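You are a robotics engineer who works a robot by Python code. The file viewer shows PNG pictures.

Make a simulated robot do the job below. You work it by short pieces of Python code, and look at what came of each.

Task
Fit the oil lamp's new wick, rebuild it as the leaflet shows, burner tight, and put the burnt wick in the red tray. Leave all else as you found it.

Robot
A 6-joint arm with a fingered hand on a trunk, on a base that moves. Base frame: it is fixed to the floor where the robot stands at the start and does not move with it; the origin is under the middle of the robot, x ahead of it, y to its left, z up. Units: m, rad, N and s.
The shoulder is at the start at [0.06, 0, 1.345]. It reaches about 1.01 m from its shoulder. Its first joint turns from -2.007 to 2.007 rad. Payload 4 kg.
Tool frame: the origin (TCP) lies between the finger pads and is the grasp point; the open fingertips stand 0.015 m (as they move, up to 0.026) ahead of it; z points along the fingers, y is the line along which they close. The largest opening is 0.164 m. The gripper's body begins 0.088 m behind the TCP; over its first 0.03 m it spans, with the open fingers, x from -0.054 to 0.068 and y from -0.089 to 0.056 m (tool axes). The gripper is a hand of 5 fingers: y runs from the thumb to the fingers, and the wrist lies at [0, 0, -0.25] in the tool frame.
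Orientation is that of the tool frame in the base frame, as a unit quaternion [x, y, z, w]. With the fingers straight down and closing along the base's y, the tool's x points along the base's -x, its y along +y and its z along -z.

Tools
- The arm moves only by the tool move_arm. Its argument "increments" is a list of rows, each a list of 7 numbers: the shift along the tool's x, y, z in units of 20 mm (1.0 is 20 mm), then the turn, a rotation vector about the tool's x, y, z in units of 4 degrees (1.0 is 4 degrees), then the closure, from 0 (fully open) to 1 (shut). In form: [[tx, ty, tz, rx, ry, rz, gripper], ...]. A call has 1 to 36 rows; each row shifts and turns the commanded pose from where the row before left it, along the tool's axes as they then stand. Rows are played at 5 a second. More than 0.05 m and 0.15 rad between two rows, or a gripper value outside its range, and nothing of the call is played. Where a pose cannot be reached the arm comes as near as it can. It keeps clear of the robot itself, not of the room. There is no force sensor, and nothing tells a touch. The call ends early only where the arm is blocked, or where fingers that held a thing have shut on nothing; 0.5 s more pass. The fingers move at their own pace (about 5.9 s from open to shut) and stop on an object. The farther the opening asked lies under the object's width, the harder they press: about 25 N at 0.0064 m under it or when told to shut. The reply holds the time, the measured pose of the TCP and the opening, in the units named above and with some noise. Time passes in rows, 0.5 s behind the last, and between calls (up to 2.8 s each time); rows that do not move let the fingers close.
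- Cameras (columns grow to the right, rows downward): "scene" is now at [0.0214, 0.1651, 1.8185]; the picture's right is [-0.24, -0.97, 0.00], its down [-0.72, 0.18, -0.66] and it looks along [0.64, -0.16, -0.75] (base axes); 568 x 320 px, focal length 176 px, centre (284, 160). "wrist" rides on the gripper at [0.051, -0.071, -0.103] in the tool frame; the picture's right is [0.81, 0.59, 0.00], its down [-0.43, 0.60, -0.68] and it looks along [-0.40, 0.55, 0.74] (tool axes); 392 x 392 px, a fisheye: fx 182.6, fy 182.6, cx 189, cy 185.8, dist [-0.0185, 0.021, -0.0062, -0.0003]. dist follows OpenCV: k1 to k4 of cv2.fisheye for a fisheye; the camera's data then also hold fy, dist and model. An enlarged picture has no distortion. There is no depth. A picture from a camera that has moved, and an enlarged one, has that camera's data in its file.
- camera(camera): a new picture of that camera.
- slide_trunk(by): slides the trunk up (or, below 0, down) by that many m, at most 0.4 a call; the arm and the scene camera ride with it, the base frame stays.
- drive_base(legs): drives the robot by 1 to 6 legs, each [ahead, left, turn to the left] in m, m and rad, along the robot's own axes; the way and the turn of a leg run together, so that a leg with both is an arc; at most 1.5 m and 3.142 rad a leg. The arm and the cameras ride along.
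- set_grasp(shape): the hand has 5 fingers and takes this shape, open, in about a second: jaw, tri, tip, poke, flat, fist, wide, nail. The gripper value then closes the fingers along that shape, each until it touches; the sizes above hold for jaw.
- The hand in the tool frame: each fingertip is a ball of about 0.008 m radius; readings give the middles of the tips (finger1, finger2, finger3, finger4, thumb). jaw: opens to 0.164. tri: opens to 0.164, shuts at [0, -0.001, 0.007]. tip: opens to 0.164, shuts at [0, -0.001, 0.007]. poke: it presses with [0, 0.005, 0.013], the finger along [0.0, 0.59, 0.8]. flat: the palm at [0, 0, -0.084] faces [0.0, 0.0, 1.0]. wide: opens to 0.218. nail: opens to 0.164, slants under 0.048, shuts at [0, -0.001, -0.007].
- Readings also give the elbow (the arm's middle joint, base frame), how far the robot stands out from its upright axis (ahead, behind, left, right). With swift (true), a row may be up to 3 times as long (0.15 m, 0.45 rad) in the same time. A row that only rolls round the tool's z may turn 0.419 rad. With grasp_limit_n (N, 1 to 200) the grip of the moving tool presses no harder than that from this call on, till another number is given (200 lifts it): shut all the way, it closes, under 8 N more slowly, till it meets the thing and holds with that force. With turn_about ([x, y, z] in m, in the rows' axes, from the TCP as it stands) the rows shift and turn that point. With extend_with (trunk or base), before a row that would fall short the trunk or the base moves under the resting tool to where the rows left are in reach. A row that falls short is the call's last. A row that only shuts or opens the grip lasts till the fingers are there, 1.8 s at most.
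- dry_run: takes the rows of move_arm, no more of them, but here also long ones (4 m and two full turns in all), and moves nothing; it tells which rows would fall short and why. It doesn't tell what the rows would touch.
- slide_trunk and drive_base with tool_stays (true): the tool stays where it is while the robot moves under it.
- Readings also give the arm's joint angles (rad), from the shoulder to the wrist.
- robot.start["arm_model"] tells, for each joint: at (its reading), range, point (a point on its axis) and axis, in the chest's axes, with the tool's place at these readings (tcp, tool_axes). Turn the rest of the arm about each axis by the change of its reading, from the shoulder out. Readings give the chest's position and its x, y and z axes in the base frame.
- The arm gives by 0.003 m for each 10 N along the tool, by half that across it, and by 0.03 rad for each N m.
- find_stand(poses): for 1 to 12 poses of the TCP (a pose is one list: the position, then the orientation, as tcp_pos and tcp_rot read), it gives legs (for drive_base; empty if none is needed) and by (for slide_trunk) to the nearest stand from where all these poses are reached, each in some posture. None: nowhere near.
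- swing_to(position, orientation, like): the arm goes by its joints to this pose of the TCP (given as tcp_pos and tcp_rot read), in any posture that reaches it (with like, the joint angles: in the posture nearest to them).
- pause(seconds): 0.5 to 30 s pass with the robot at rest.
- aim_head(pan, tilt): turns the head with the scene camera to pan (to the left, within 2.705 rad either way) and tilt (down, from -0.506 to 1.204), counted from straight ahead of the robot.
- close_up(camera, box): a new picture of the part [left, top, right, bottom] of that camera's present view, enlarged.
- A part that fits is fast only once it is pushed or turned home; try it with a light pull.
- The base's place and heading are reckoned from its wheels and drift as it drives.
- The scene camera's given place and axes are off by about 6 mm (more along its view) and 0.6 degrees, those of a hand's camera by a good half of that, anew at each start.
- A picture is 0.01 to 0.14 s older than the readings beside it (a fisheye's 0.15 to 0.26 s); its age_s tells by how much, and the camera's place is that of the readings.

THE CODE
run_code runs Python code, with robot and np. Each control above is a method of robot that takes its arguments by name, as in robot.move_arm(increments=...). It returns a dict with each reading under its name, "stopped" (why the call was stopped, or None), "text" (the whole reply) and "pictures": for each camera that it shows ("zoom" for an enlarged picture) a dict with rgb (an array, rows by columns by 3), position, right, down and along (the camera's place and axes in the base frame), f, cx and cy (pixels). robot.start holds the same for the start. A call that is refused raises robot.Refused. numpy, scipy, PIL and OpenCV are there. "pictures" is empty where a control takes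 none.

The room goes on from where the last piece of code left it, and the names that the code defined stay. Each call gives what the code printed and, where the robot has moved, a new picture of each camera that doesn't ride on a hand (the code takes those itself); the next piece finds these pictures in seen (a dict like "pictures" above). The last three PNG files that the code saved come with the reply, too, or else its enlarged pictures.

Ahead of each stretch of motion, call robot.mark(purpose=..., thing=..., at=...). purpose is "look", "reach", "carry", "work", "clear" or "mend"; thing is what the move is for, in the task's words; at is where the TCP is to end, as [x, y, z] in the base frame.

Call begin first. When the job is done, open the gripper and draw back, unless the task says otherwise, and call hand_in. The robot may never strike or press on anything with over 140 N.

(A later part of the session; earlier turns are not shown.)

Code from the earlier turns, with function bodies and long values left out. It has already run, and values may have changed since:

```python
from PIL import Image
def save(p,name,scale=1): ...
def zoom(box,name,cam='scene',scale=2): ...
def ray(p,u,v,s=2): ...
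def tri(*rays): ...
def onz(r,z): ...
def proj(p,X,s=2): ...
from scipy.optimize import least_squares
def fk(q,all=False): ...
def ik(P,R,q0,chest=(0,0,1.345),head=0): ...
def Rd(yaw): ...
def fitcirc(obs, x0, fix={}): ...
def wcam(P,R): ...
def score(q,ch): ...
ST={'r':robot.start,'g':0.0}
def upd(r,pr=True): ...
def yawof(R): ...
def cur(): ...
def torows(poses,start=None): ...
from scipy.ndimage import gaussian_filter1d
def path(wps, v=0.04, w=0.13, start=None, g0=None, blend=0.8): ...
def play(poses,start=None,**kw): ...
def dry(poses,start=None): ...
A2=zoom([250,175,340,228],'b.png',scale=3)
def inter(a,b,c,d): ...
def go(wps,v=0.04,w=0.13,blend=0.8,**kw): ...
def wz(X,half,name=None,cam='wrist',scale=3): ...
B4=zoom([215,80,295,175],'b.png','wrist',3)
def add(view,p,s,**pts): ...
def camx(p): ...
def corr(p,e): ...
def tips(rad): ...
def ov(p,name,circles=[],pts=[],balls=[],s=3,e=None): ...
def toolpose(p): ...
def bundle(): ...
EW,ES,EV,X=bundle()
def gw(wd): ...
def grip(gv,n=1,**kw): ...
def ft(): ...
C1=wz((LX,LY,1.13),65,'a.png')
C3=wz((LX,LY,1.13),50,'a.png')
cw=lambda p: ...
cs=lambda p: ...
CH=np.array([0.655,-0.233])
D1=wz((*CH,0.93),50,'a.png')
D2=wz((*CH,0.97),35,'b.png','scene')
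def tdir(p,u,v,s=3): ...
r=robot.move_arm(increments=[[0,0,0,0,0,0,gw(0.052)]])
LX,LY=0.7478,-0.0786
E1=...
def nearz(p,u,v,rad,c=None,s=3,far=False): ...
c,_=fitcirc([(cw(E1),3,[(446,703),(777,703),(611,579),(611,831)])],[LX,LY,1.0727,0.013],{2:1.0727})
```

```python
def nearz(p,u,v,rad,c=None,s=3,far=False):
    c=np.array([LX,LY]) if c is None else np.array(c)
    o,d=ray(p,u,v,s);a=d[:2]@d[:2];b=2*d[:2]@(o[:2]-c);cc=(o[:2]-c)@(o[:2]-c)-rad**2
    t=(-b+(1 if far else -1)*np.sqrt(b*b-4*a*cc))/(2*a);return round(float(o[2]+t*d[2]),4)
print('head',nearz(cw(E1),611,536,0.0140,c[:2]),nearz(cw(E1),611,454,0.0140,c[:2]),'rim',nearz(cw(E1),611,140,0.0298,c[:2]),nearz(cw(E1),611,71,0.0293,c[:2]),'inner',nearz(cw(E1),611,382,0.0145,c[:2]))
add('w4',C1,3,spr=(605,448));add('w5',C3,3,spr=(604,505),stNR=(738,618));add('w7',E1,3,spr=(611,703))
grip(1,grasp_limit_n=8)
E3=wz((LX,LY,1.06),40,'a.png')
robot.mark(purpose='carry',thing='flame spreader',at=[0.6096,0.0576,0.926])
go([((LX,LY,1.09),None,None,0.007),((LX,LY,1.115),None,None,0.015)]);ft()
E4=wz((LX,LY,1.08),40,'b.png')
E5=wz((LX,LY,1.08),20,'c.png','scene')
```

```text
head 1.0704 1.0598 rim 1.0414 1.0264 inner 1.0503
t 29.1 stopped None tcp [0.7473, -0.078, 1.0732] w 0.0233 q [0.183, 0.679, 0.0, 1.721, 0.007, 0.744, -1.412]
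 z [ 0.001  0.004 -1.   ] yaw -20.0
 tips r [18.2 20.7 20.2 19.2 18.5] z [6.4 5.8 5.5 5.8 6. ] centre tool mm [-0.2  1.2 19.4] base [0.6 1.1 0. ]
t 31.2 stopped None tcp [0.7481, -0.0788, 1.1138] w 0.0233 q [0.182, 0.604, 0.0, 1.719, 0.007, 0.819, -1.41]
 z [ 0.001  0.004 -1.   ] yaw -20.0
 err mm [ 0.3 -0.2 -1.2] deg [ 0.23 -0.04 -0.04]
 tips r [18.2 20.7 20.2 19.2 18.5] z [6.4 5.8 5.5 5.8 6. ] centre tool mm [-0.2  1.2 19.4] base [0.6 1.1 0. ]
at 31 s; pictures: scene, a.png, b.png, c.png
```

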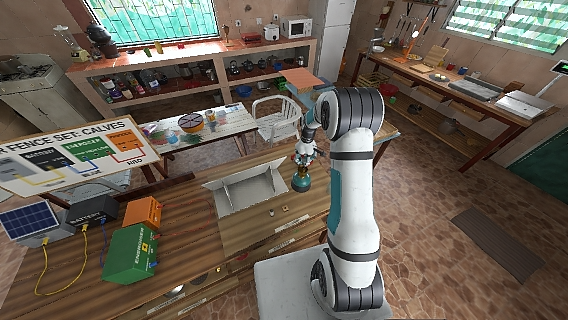

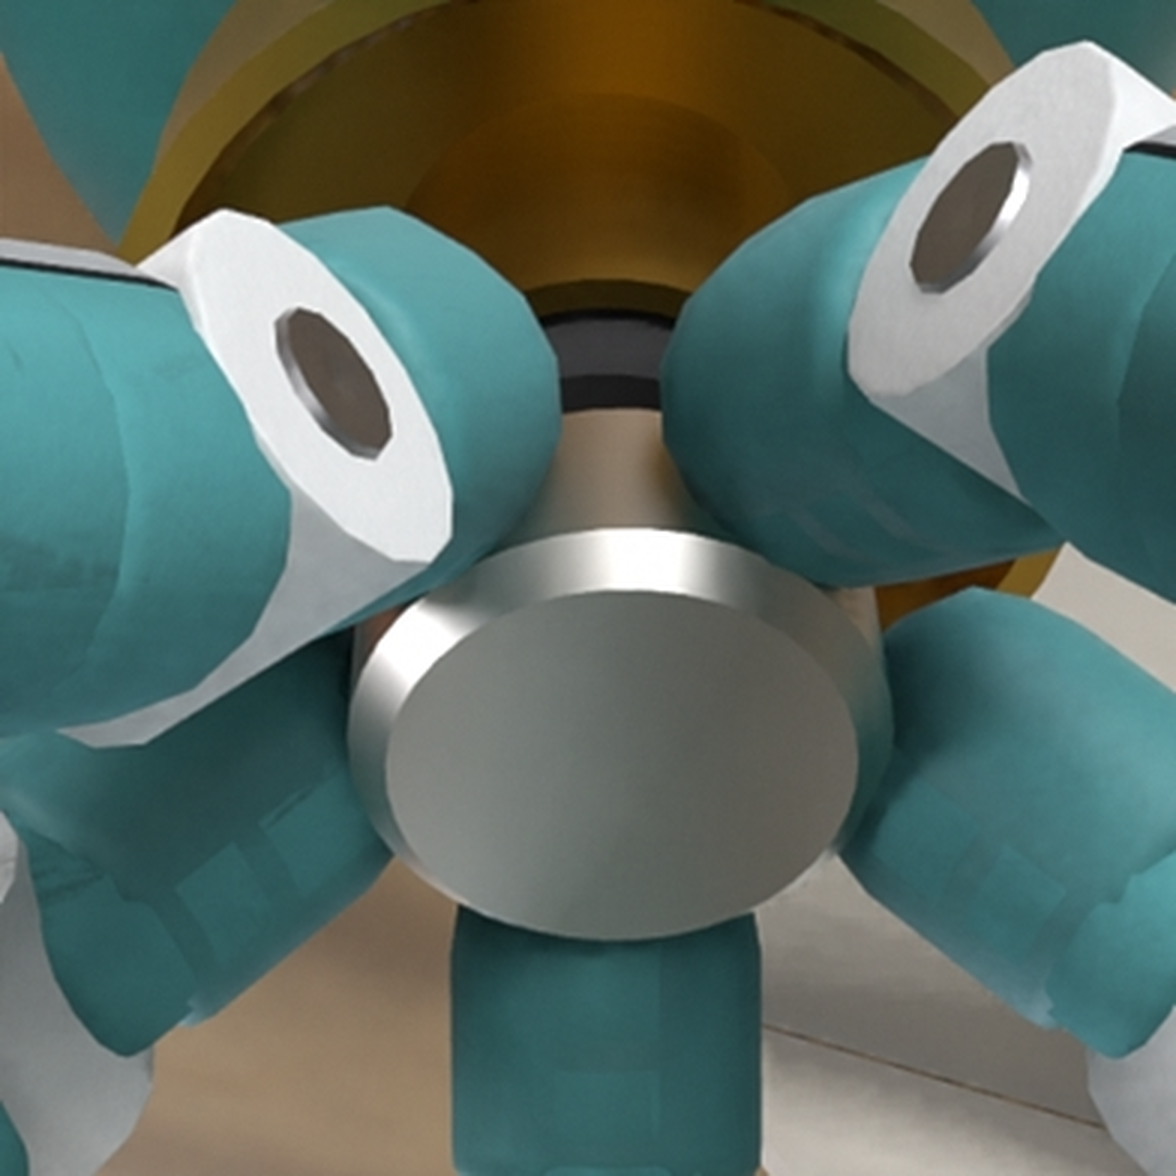

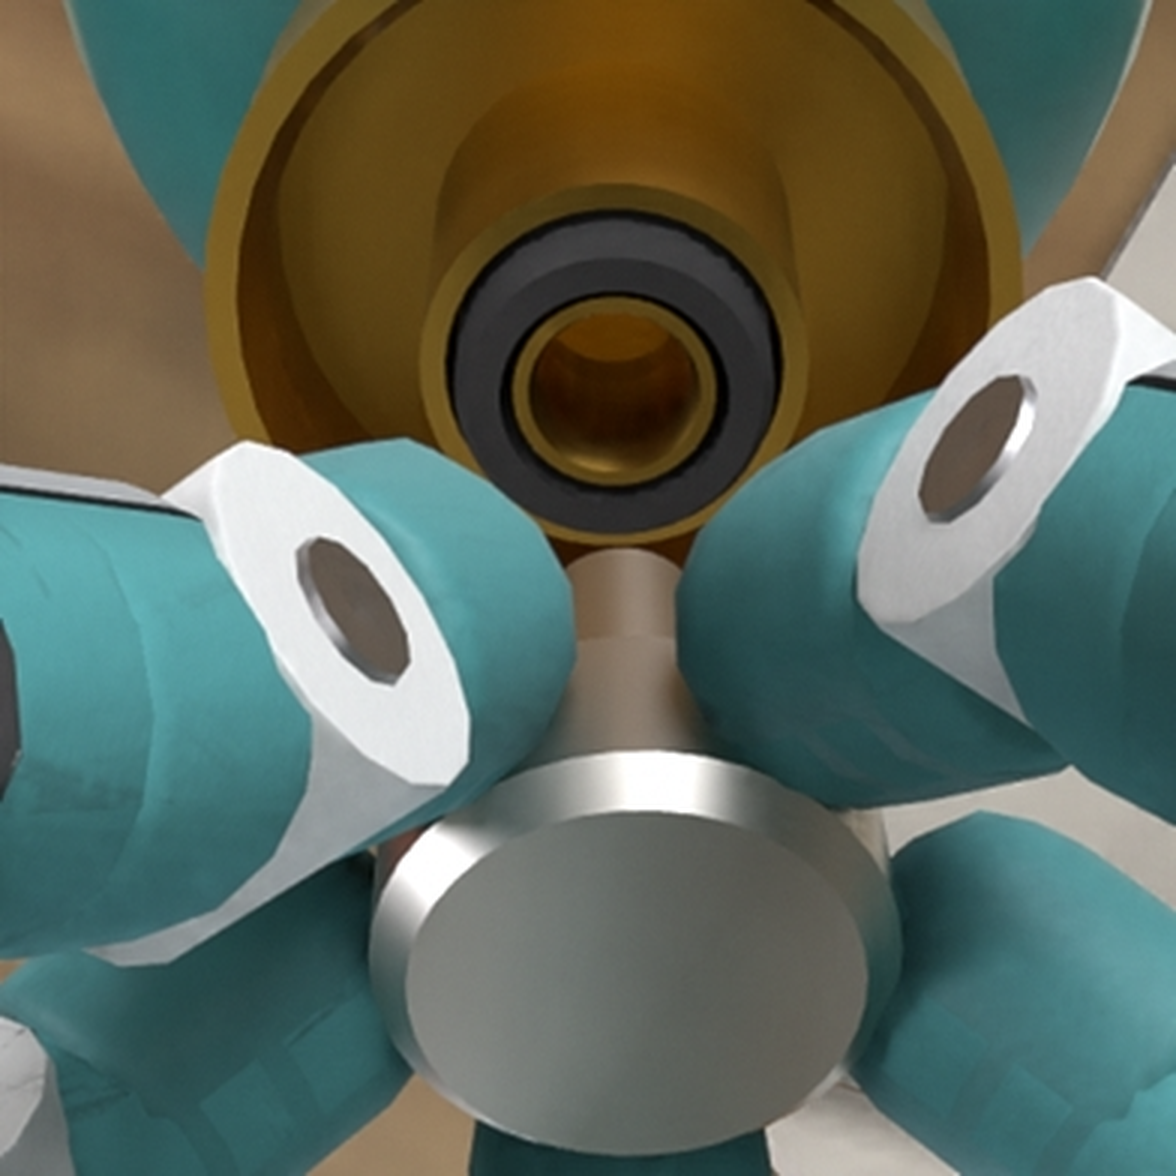

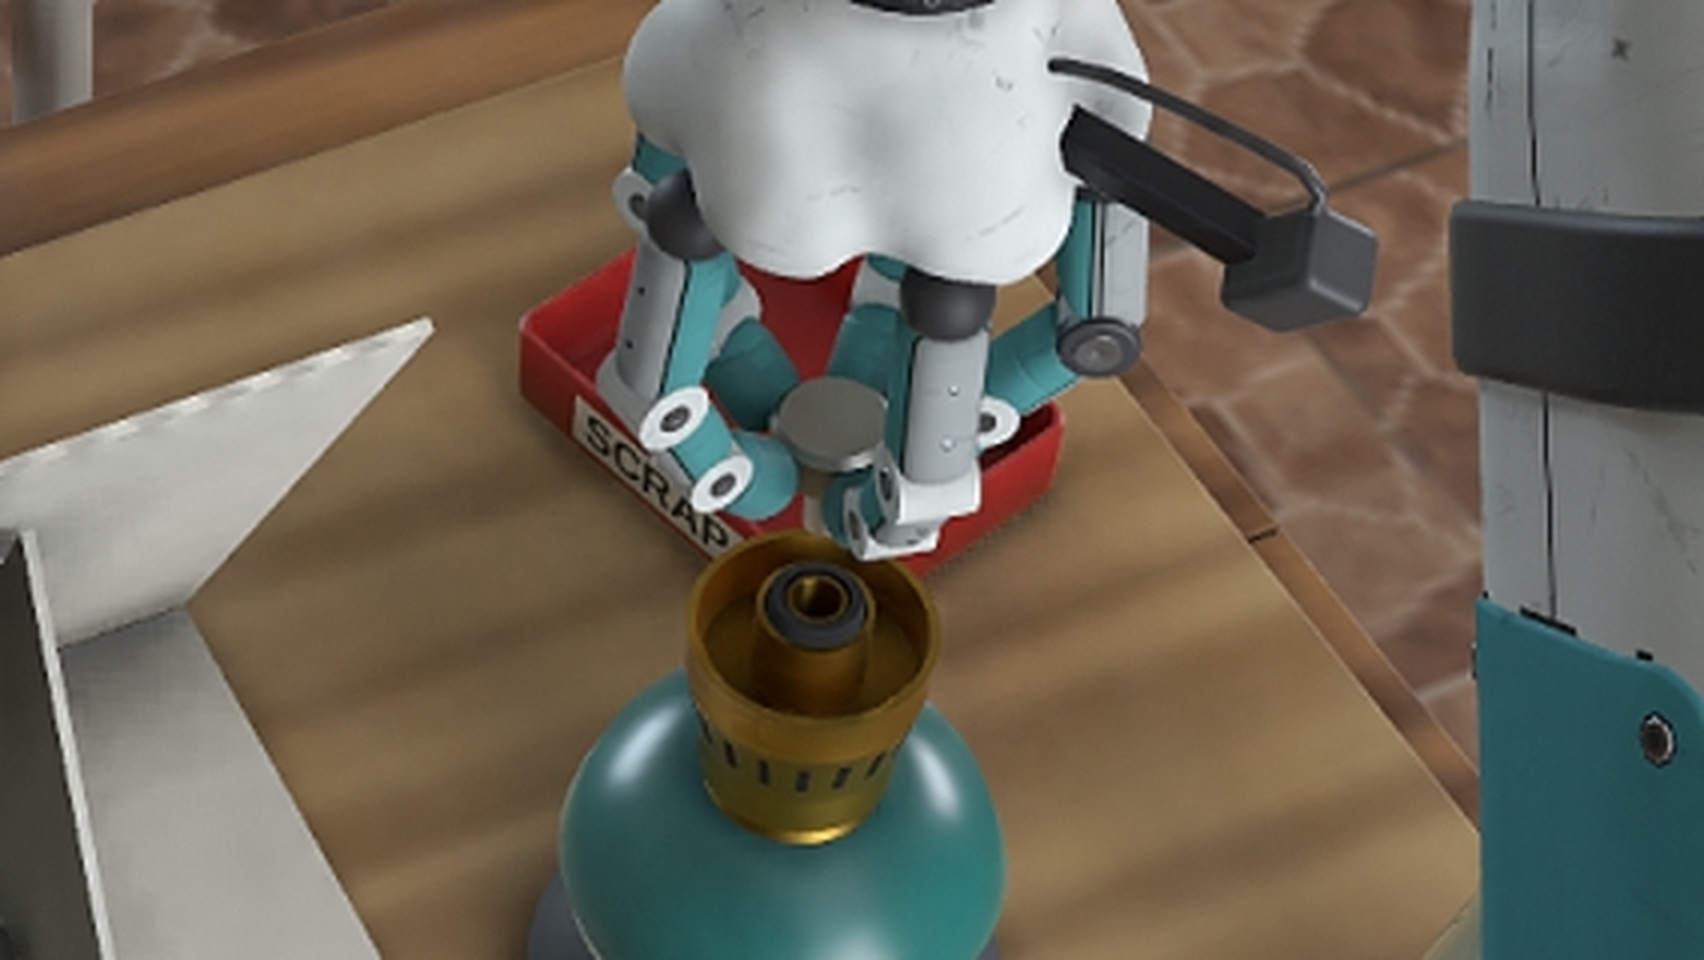

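```python
from scipy.ndimage import map_coordinates, gaussian_filter
def edges(p,cx,cy,a,b,angs,rng_=9,s=3,sign=0):
    im=p['rgb'].astype(float);out=[]
    for t in np.radians(angs):
        P=np.array([cx+a*np.cos(t),cy+b*np.sin(t)]);n=np.array([b*np.cos(t),a*np.sin(t)]);n/=np.linalg.norm(n);tt=np.array([-n[1],n[0]])
        k=np.arange(-rng_,rng_+.01,0.25);pr=0
        for o in (-4,-2,0,2,4):
            Q=(P+np.outer(k,n)+o*tt+.5)/s-.5
            pr=pr+np.stack([map_coordinates(im[...,ch],[Q[:,1],Q[:,0]],order=1,mode='nearest') for ch in range(3)],1)
        d=gaussian_filter1d(pr,6,axis=0,order=1,mode='nearest');m=np.linalg.norm(d,axis=1) if sign==0 else sign*d.sum(1)
        out.append(P+k[m.argmax()]*n)
    return np.array(out)
def fitaxis(obs,x0,prior=None):
    # obs: (cam,pts,h,r) ; h or r may be a string naming a free parameter in x0 ; x0: dict with x,y,z,tx,ty
    keys=list(x0)
    def f(v):
        D=dict(zip(keys,v));ax=np.array([D['tx'],D['ty'],1]);ax/=np.linalg.norm(ax);res=[]
        for p,pts,h,rad in obs:
            c=np.array([D['x'],D['y'],D['z']])+ax*D.get(h,h)
            for u,w_ in pts:
                o,d=ray(p,u,w_,3);Xp=o+d*((c-o)@ax)/(d@ax);res.append((np.linalg.norm(Xp-c)-D.get(rad,rad))/0.0001)
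        for k,(m,sd) in (prior or {}).items(): res.append((D[k]-m)/sd)
        return np.array(res)
    s=least_squares(f,[x0[k] for k in keys],loss='soft_l1',f_scale=2,x_scale=0.001)
    D=dict(zip(keys,s.x));print({k:round(float(v),4) for k,v in D.items()},'rms',round(float(np.sqrt((s.fun**2).mean())),2));return D
A=np.arange
top1=edges(E1,611.5,705,165.5,126,np.r_[A(150,391,10),A(70,111,10)],6);bev1=edges(E1,611,683,190,147,np.r_[A(200,341,10),160,170,20,30],6)
D=fitaxis([(cw(E1),top1,0,'r0'),(cw(E1),bev1,'h1','r1'),(cw(E1),[(611,454),(520,473),(700,473)],'h2','r1')],dict(x=LX,y=LY,z=1.0727,tx=0,ty=0,r0=.012,r1=.014,h1=-.002,h2=-.013),dict(z=(1.0727,1e-6),tx=(0,1e-5),ty=(0,1e-5)))
SP=D
top4=edges(E4,637,983,230,172,np.r_[A(150,391,10),A(70,111,10)],7);bev4=edges(E4,636,952,266,202,np.r_[A(200,341,10),160,170,20,10],7)
D=fitaxis([(cw(E4),top4,0,SP['r0']),(cw(E4),bev4,SP['h1'],SP['r1']),(cw(E4),[(628,635)],SP['h2'],SP['r1']),(cw(E4),[(626,548),(590,554),(570,566),(660,555),(680,568)],'hp','rp')],dict(x=LX,y=LY,z=1.114,tx=0,ty=0,hp=-.035,rp=.0052),dict(rp=(.0052,.0002)))
print('tool',toolpose(E4)[0],E4['tcp'][0])
tube=edges(E4,615,391,101,95,A(0,360,15),5)
print('tube',tri(ray(cw(E4),615,391,3),ray(cs(E5),817,597,3)))
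fitaxis([(cw(E4),tube,0,'r'),(cw(E4),edges(E4,615,391,85,80,A(180,361,15),5),0,'ri'),(cw(E4),edges(E4,615,391,113,106,A(0,360,15),4),0,'rw')],dict(x=LX,y=LY,z=1.0545,tx=0,ty=0,r=.007,ri=.006,rw=.008),dict(z=(1.0545,1e-6),tx=(0,1e-5),ty=(0,1e-5)))
print('hole',fitcirc([(cw(B4),3,[(372,724),(416,716),(392,740)])],[.6096,.0576,.9046,.006],{2:.9046}))
```

```text
{'x': 0.7492, 'y': -0.0778, 'z': 1.0727, 'tx': 0.0, 'ty': -0.0, 'r0': 0.0121, 'r1': 0.0142, 'h1': -0.0021, 'h2': -0.0126} rms 0.57
{'x': 0.75, 'y': -0.0755, 'z': 1.1146, 'tx': 0.0088, 'ty': 0.0201, 'hp': -0.0355, 'rp': 0.0051} rms 0.59
tool [ 0.74833784 -0.07744331  1.11463643] [ 0.7481 -0.0788  1.1138]
tube (array([ 0.7471, -0.0783,  1.055 ]), [0.0001, 0.0001])
{'x': 0.7477, 'y': -0.0781, 'z': 1.0545, 'tx': 0.0, 'ty': 0.0, 'r': 0.0071, 'ri': 0.006, 'rw': 0.0078} rms 0.69
hole (array([0.6086, 0.0576, 0.9046, 0.0058]), 0.0)
at 31 s; pictures: none, as the robot has not moved
```

```python
HX,HY=0.6080,0.0564
go([((0.66,-0.06,1.115),None,None),((HX,HY,1.03),None,None),((HX,HY,0.949),None,None,0.025)],v=0.035);ft()
F1=wz((HX,HY,0.92),33,'a.png')
F2=wz((HX,HY,0.93),20,'b.png','scene')
F3=wz((0.594,0.136,0.92),33,'c.png')
print(toolpose(F1)[0])
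```

```text
t 34.5 stopped None tcp [0.6077, 0.0557, 0.9486] w 0.0236 q [-0.084, 0.738, 0.0, 2.143, 0.012, 0.262, -1.152]
 z [-0.002  0.    -1.   ] yaw -19.9
 err mm [-0.3 -0.7 -0.4] deg [0.02 0.11 0.08]
 tips r [18.2 20.7 20.2 19.2 18.5] z [6.4 5.8 5.5 5.8 6. ] centre tool mm [-0.2  1.2 19.4] base [0.6 1.1 0. ]
[0.60805224 0.05651983 0.94847709]
at 34 s; pictures: scene, a.png, b.png, c.png
```

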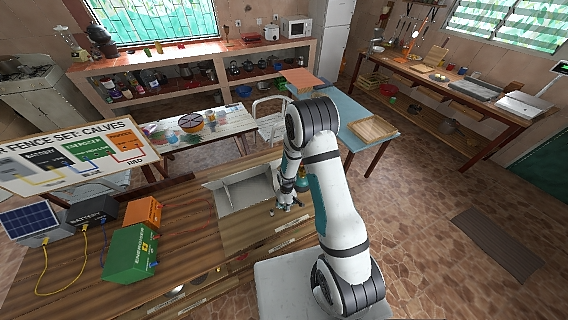

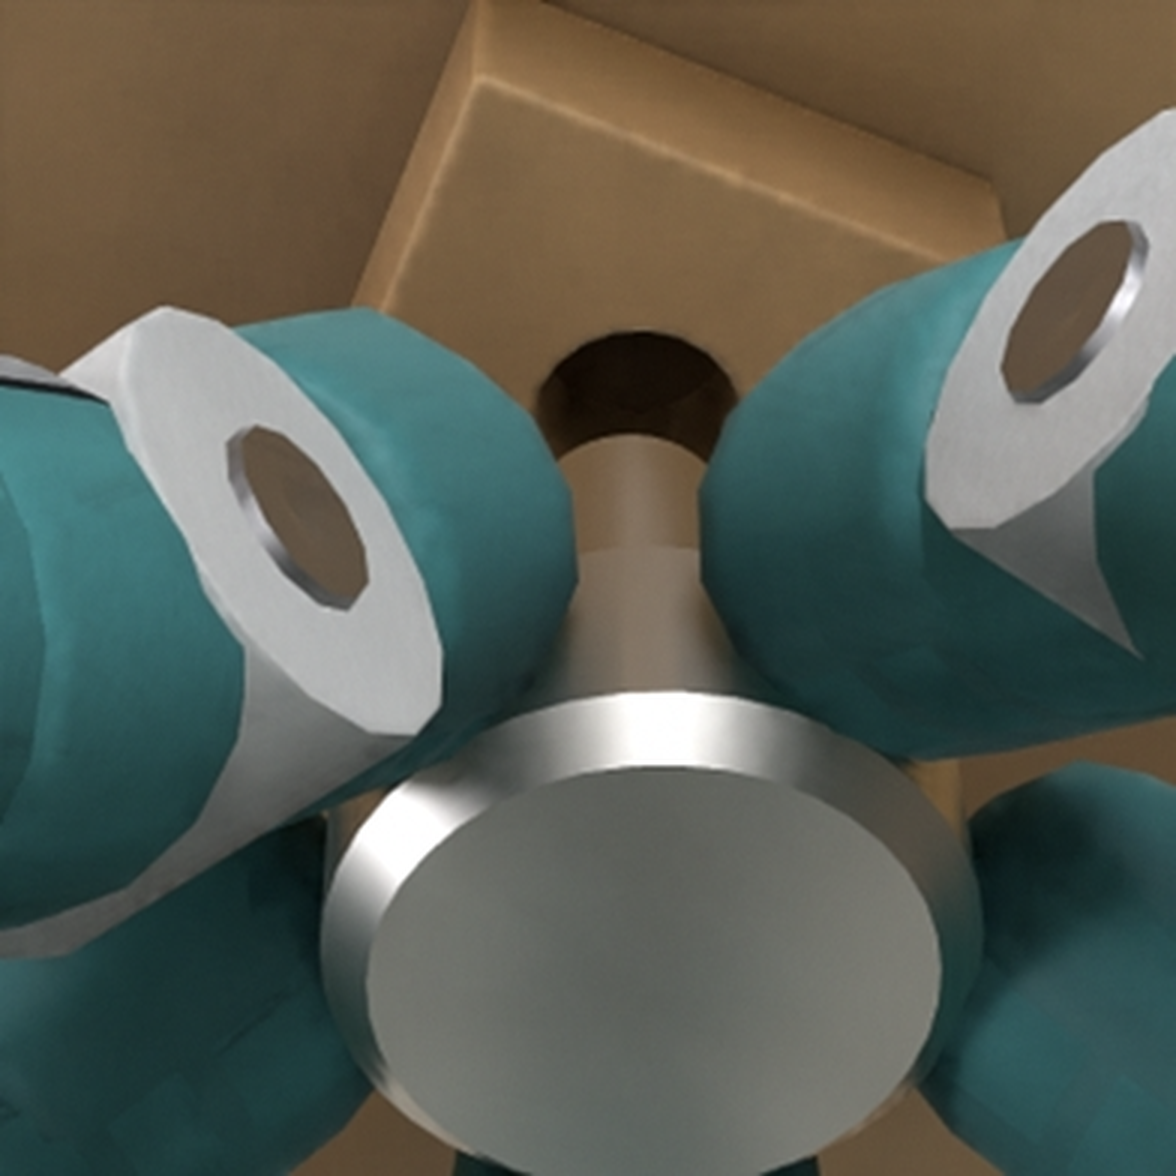

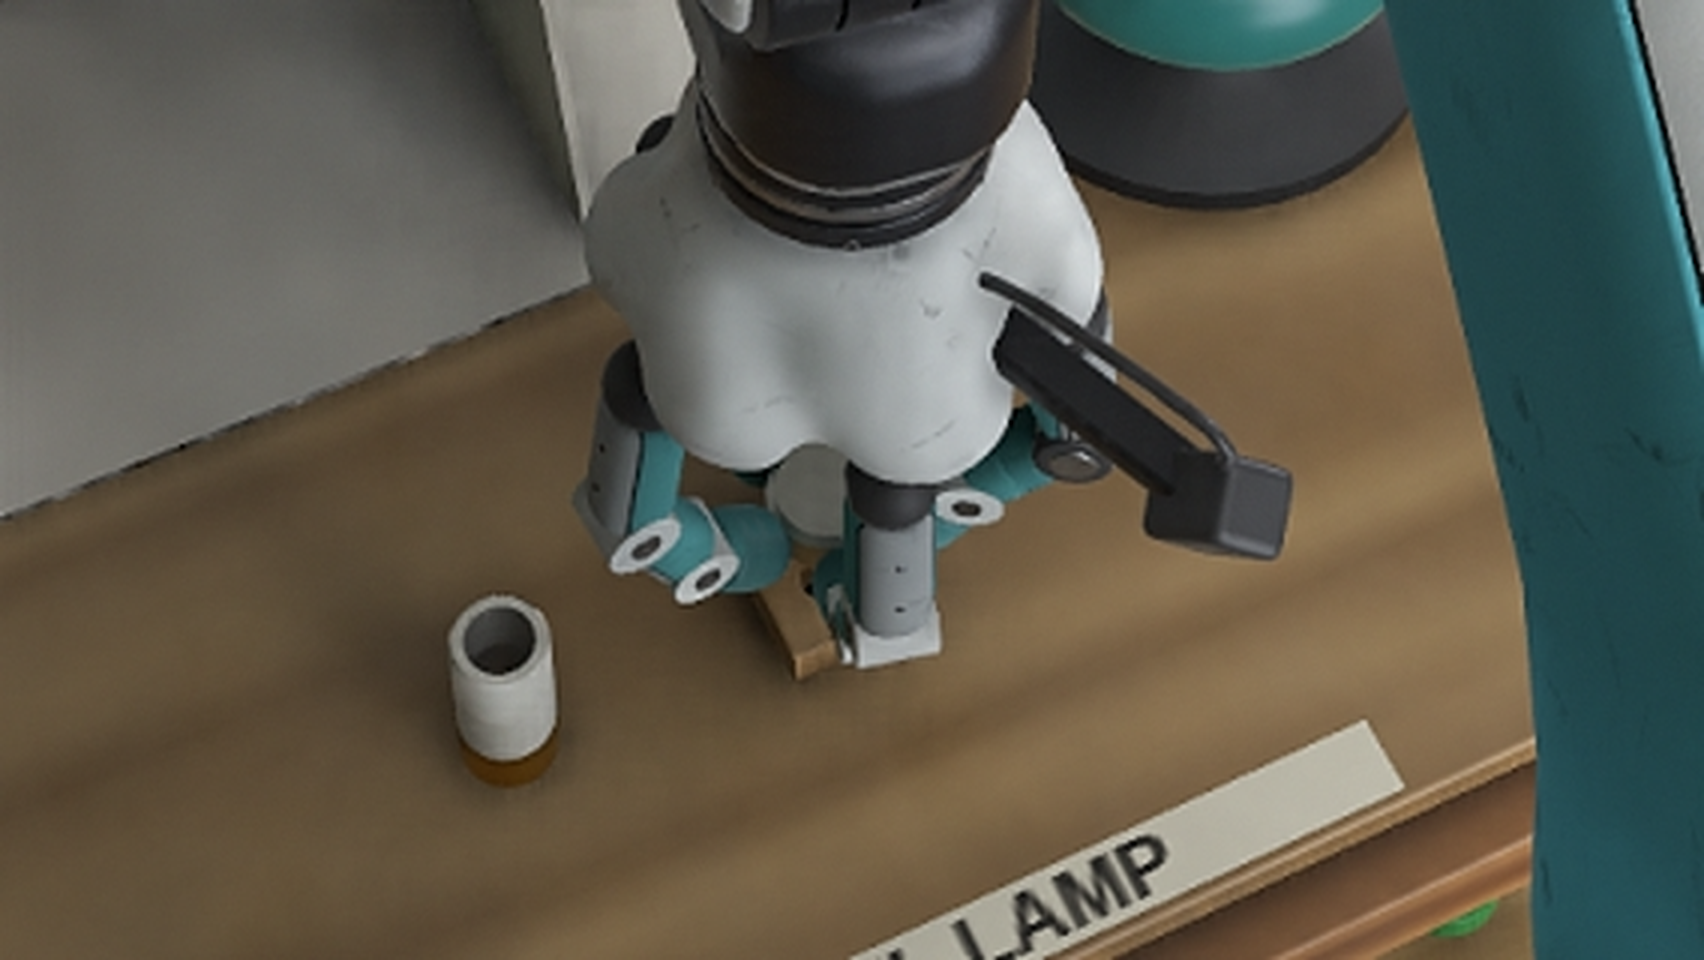

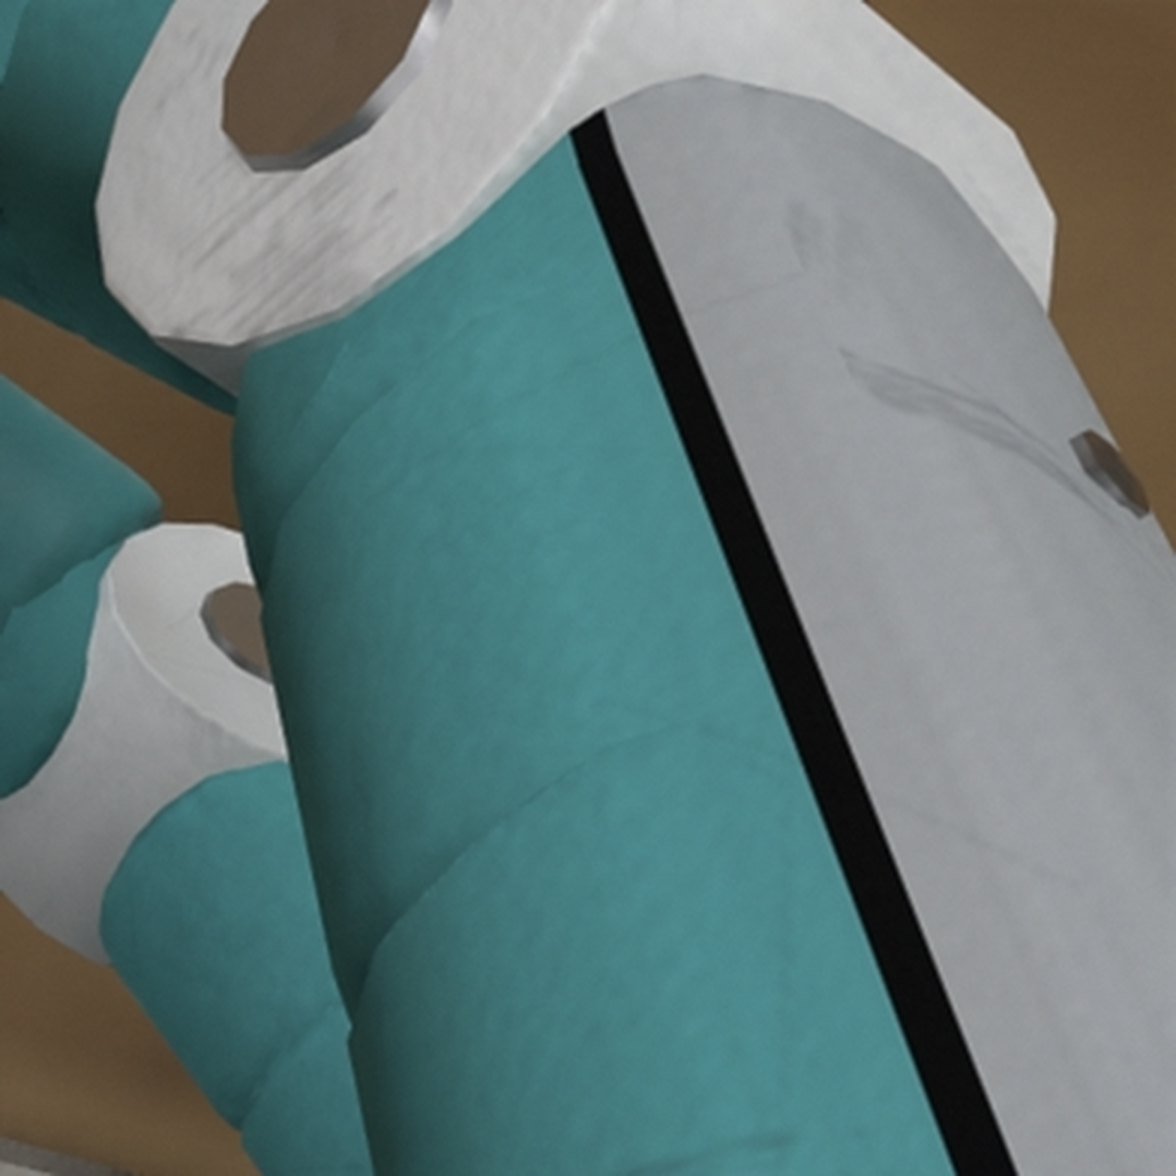

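```python
he=edges(F1,637,424,104,94,A(185,346,10),8)
for zz in (0.9036,0.9046,0.9056): print(fitcirc([(cw(F1),3,he)],[.6096,.0576,zz,.006],{2:zz}),onz(ray(cw(F1),478,76,3),zz))
pe=[(635,433),(590,442),(560,458),(680,443),(705,461)]
print('pin',fitcirc([(cw(F1),3,pe)],[.6096,.0576,.913,.005],{2:0.9130,3:0.0051}))
print(onz(ray(cw(F1),991,182,3),0.8925),X['hNL'],X['hNR'])
```

```text
(array([0.6089, 0.0581, 0.9036, 0.0055]), 0.0) [0.5973 0.0408 0.9036]
(array([0.6085, 0.0578, 0.9046, 0.0055]), 0.0) [0.5969 0.0406 0.9046]
(array([0.608 , 0.0574, 0.9056, 0.0055]), 0.0) [0.5965 0.0404 0.9056]
pin (array([0.6092, 0.0578, 0.913 , 0.0051]), 0.0001)
[0.5914 0.0694 0.8925] [0.59216905 0.06897879 0.90454239] [0.59849284 0.0400644  0.90377107]
at 34 s; pictures: none, as the robot has not moved
```

```python
HX,HY=0.6076,0.0566
go([((HX,HY,0.9375),None,None,0.004)]);ft()
F4=wz((HX,HY,0.915),33,'a.png');print(toolpose(F4)[0])
```

```text
t 36.0 stopped None tcp [0.6083, 0.055, 0.9387] w 0.0238 q [-0.082, 0.768, 0.0, 2.133, 0.016, 0.241, -1.159]
 z [-0.002  0.002 -1.   ] yaw -19.9
 err mm [ 0.7 -1.6  1.2] deg [0.13 0.09 0.08]
 tips r [18.2 20.7 20.6 19.2 18.5] z [6.4 5.8 6.3 5.8 6. ] centre tool mm [-0.3  1.4 19.5] base [0.8 1.2 0. ]
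[0.60825814 0.05641982 0.93836231]
at 36 s; pictures: scene, a.png
```

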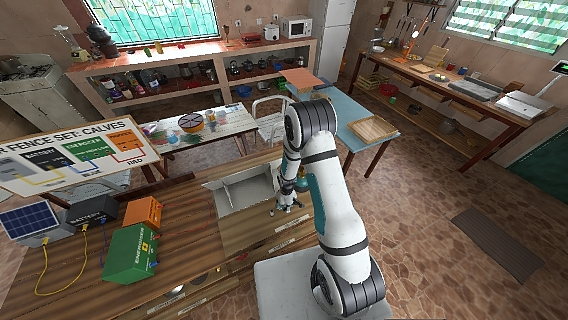

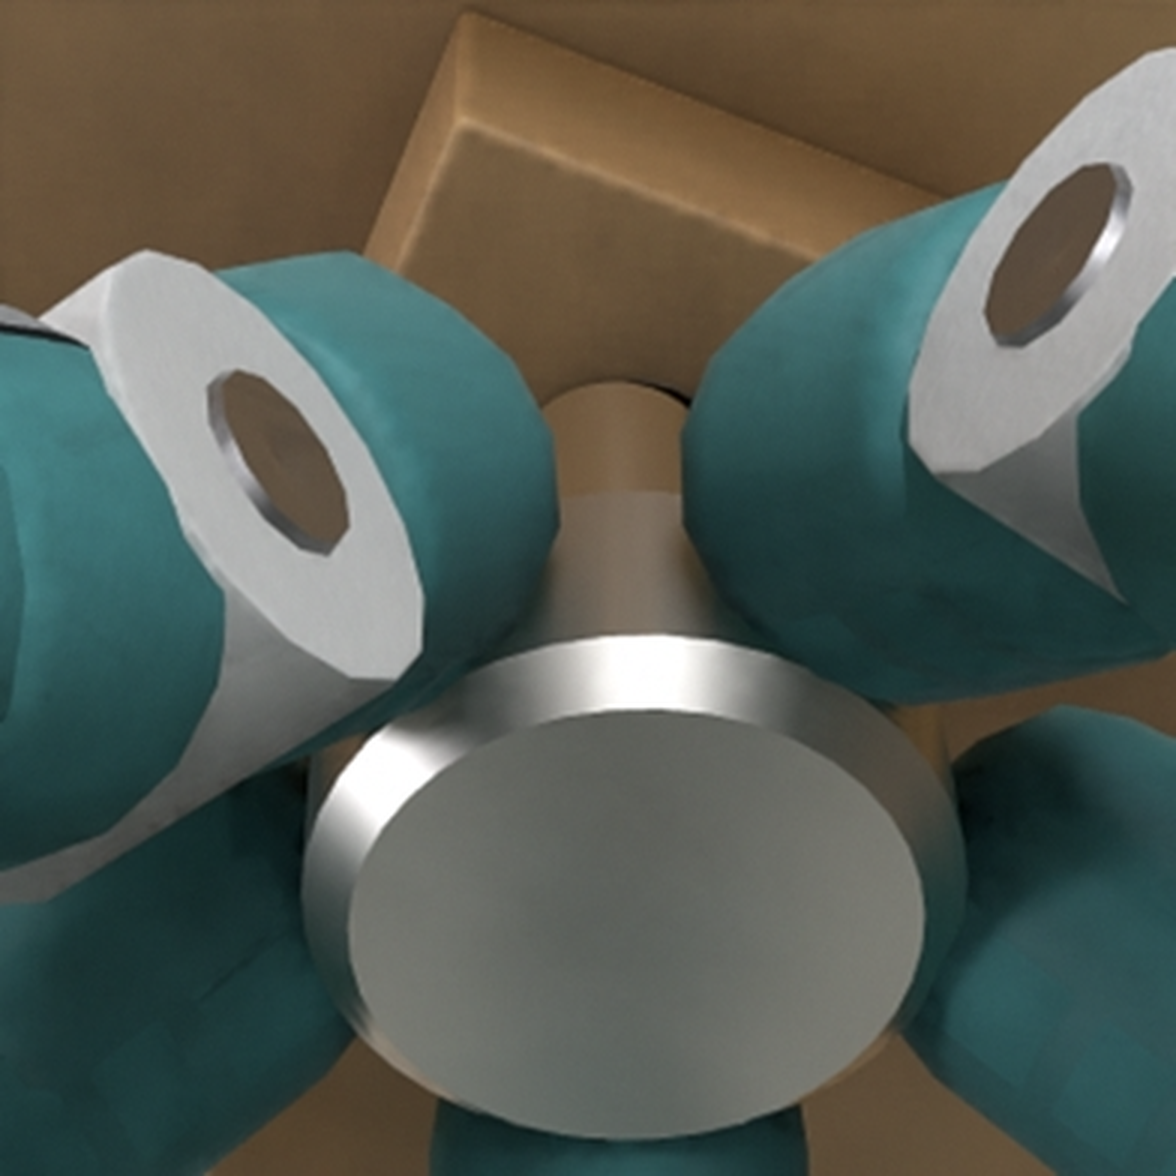

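```python
F5=wz((HX+0.001,HY+0.001,0.905),11,None)
im=F5['rgb'].astype(float);im=np.clip((im/140)**0.8*255,0,255)
Image.fromarray(im.astype(np.uint8)).resize((1176,1176),Image.LANCZOS).save('a.png')
c1=onz(ray(cw(F1),478,76,3),0.904);c4=onz(ray(cw(F4),461,119,3),0.904);print(c1,c4)
h=fitcirc([(cw(F1),3,he)],[.6096,.0576,.904,.006],{2:.904})[0];h[:3]+=c4-c1
ov(F4,'b.png',circles=[h],e=EW)
print(tdir(F1,635,433),tdir(F4,618,381),'|',tdir(F1,367,975),tdir(F4,349,922),tdir(F1,655,765),tdir(F4,638,709),F1['f'],F4['f'])
```

```text
[0.5971 0.0408 0.904 ] [0.5975 0.0411 0.904 ]
[ 0.0094 -0.2173] [ 0.0095 -0.216 ] | [-0.0775 -0.0416] [-0.0772 -0.0415] [ 0.0159 -0.1097] [ 0.016  -0.1102] 1028.0 1033.5
at 36 s; pictures: a.png, b.png
```

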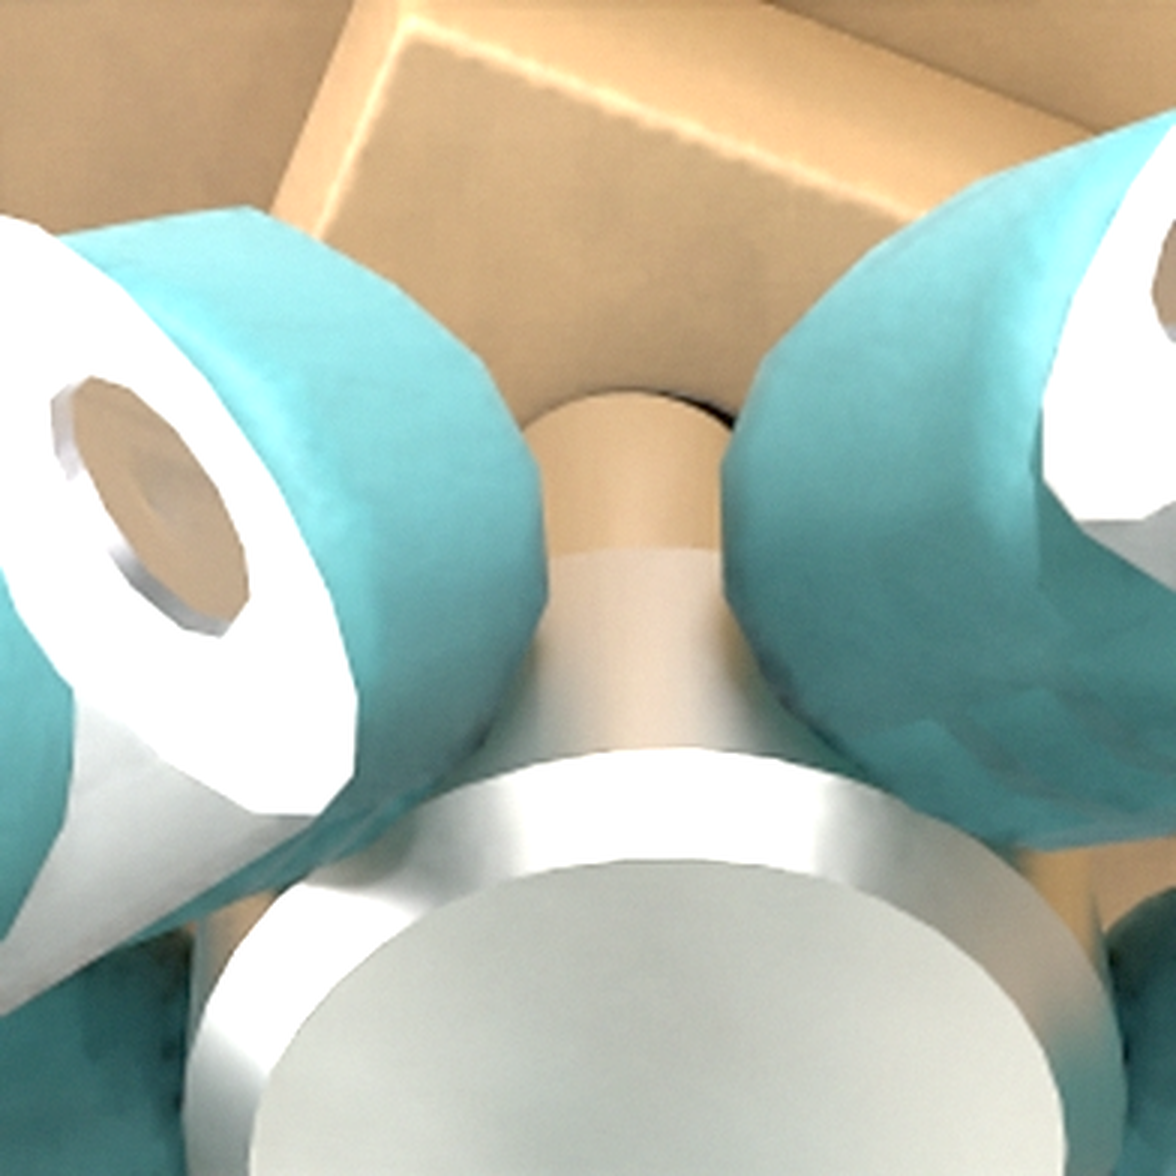

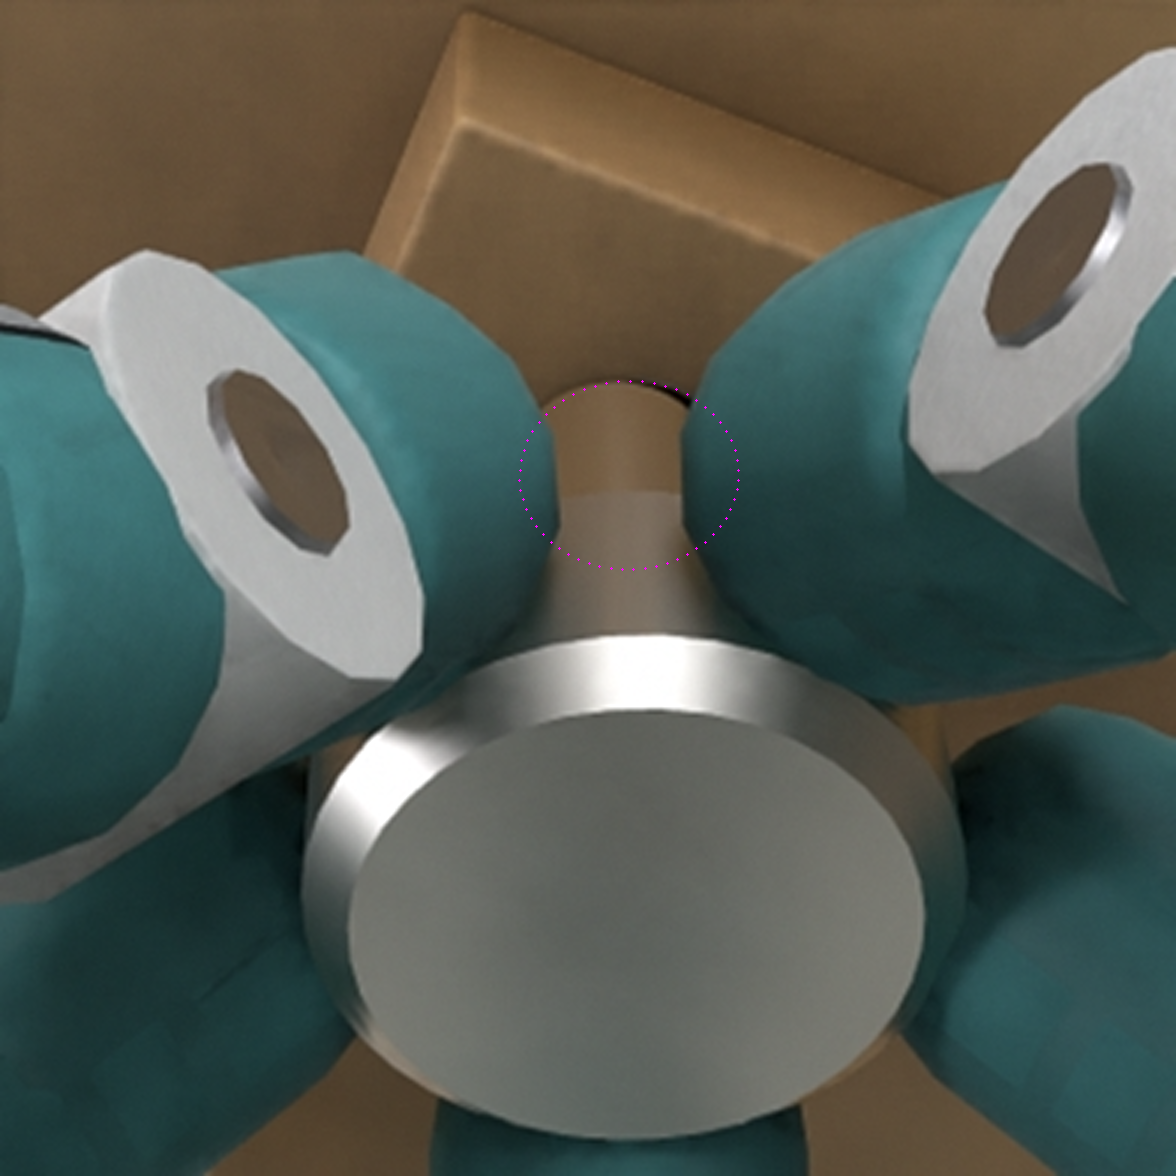

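```python
HX,HY=0.6076,0.0572
go([((HX,HY,0.937),None,None,0.001),((HX,HY,0.9325),None,None,0.003)],blend=0.5);ft()
F6=wz((HX,HY,0.912),33,'a.png');print(toolpose(F6)[0])
```

```text
t 37.2 stopped None tcp [0.6072, 0.0567, 0.9318] w 0.0239 q [-0.084, 0.784, 0.0, 2.126, 0.014, 0.232, -1.154]
 z [-0.002  0.002 -1.   ] yaw -19.9
 err mm [-0.4 -0.5 -0.7] deg [0.13 0.09 0.08]
 tips r [18.2 20.7 20.6 19.2 18.5] z [6.4 5.8 6.3 5.8 6. ] centre tool mm [-0.3  1.4 19.5] base [0.8 1.2 0. ]
[0.60747496 0.0556704  0.93183574]
at 37 s; pictures: scene, a.png
```

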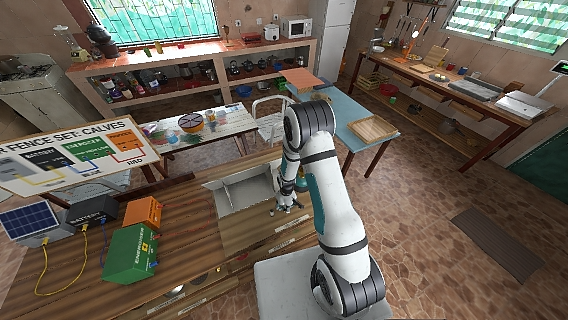

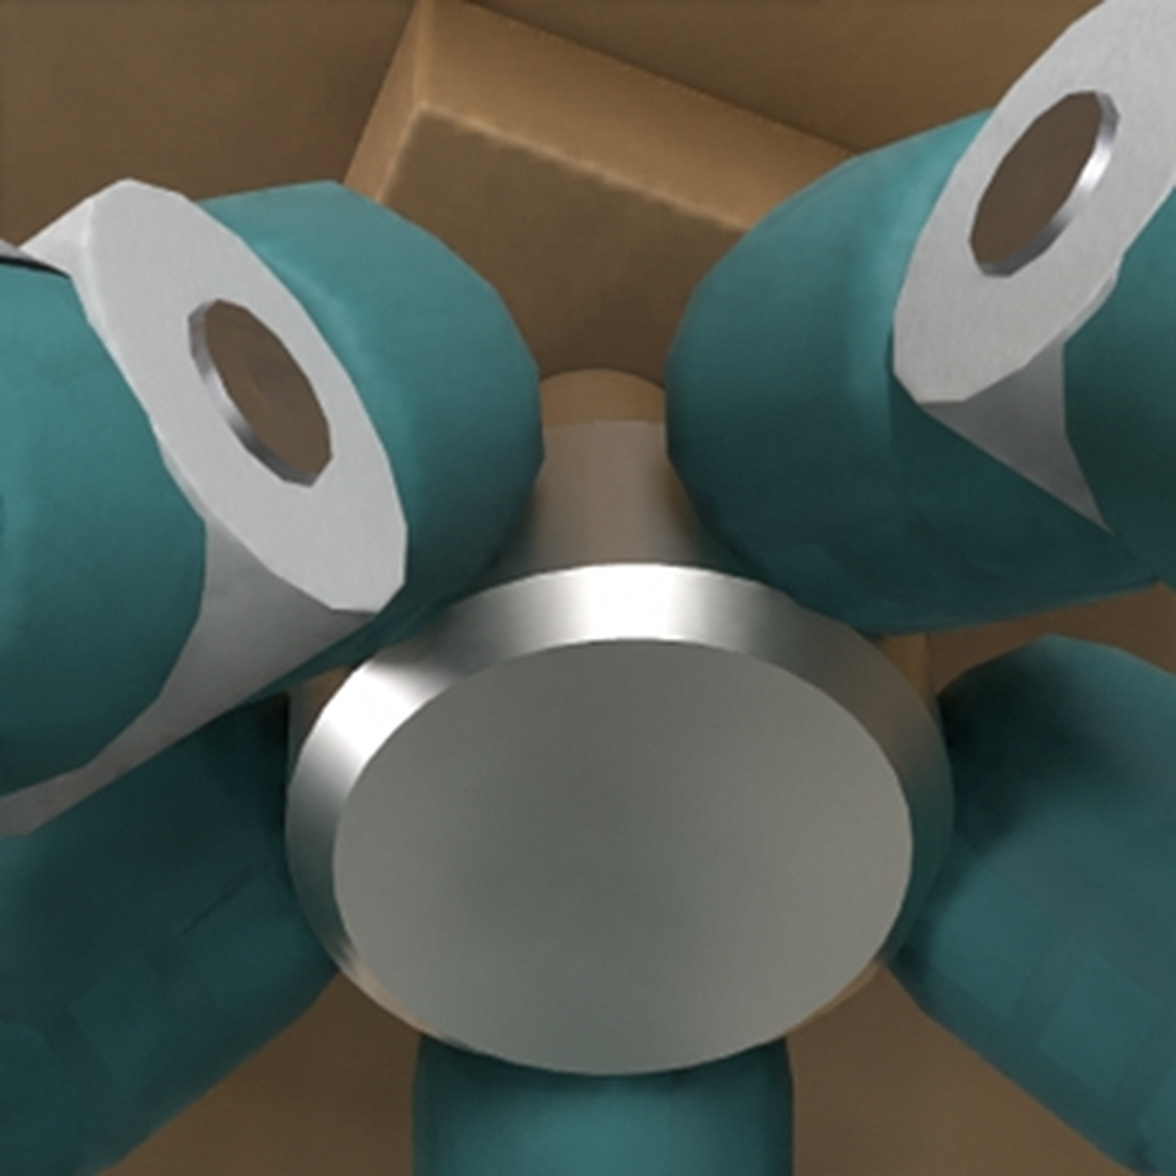

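```python
go([((HX,HY,0.929),None,None,0.003)],blend=0.3)
robot.mark(purpose='clear',thing='flame spreader',at=[HX,HY,0.98])
grip(gw(0.044))
F7=wz((HX,HY,0.915),40,'a.png');print(toolpose(F7)[0])
LX,LY=0.7480,-0.0782
robot.mark(purpose='reach',thing='burner',at=[LX,LY,1.0405])
go([((HX,HY,0.975),None,None,0.02),((0.615,0.02,1.06),Rd(-45),gw(0.058)),((0.68,-0.065,1.092),Rd(-85),gw(0.072)),((LX,LY,1.09),Rd(-110),gw(0.074)),((LX,LY,1.0405),None,None,0.015)],v=0.035);ft()
G1=wz((LX,LY,1.03),65,'b.png')
G2=wz((LX,LY,1.03),30,'c.png','scene');print(toolpose(G1)[0])
```

```text
t 37.9 stopped None tcp [0.6077, 0.0584, 0.9306] w 0.0239 q [-0.086, 0.791, 0.0, 2.126, 0.014, 0.223, -1.152]
 z [ 0.     0.002 -1.   ] yaw -19.9
 err mm [0.1 1.2 1.6] deg [ 0.11 -0.02  0.08]
t 39.3 stopped None tcp [0.6066, 0.0575, 0.9283] w 0.0453 q [-0.086, 0.792, 0.0, 2.126, 0.014, 0.227, -1.152]
 z [-0.002  0.    -1.   ] yaw -19.9
 tips r [29.3 30.  29.6 29.6 29.8] z [5.4 6.2 6.7 6.5 6.3] centre tool mm [-0.   0.1 29.7] base [0.  0.1 0. ]
[0.60661948 0.05650928 0.93108923]
t 43.8 stopped None tcp [0.7462, -0.0805, 1.0402] w 0.0741 q [0.183, 0.742, 0.0, 1.714, -0.002, 0.682, 0.168]
 z [ 0.001 -0.002 -1.   ] yaw -110.1
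 err mm [-1.8 -2.3 -0.3] deg [-0.09 -0.07 -0.11]
 tips r [44.4 43.7 44.3 45.  45.1] z [7.  6.2 6.8 5.7 6.5] centre tool mm [-0.4 -0.6 44.5] base [-0.7 -0.1  0. ]
[ 0.74723938 -0.08094431  1.03960466]
at 44 s; pictures: scene, a.png, b.png, c.png
```

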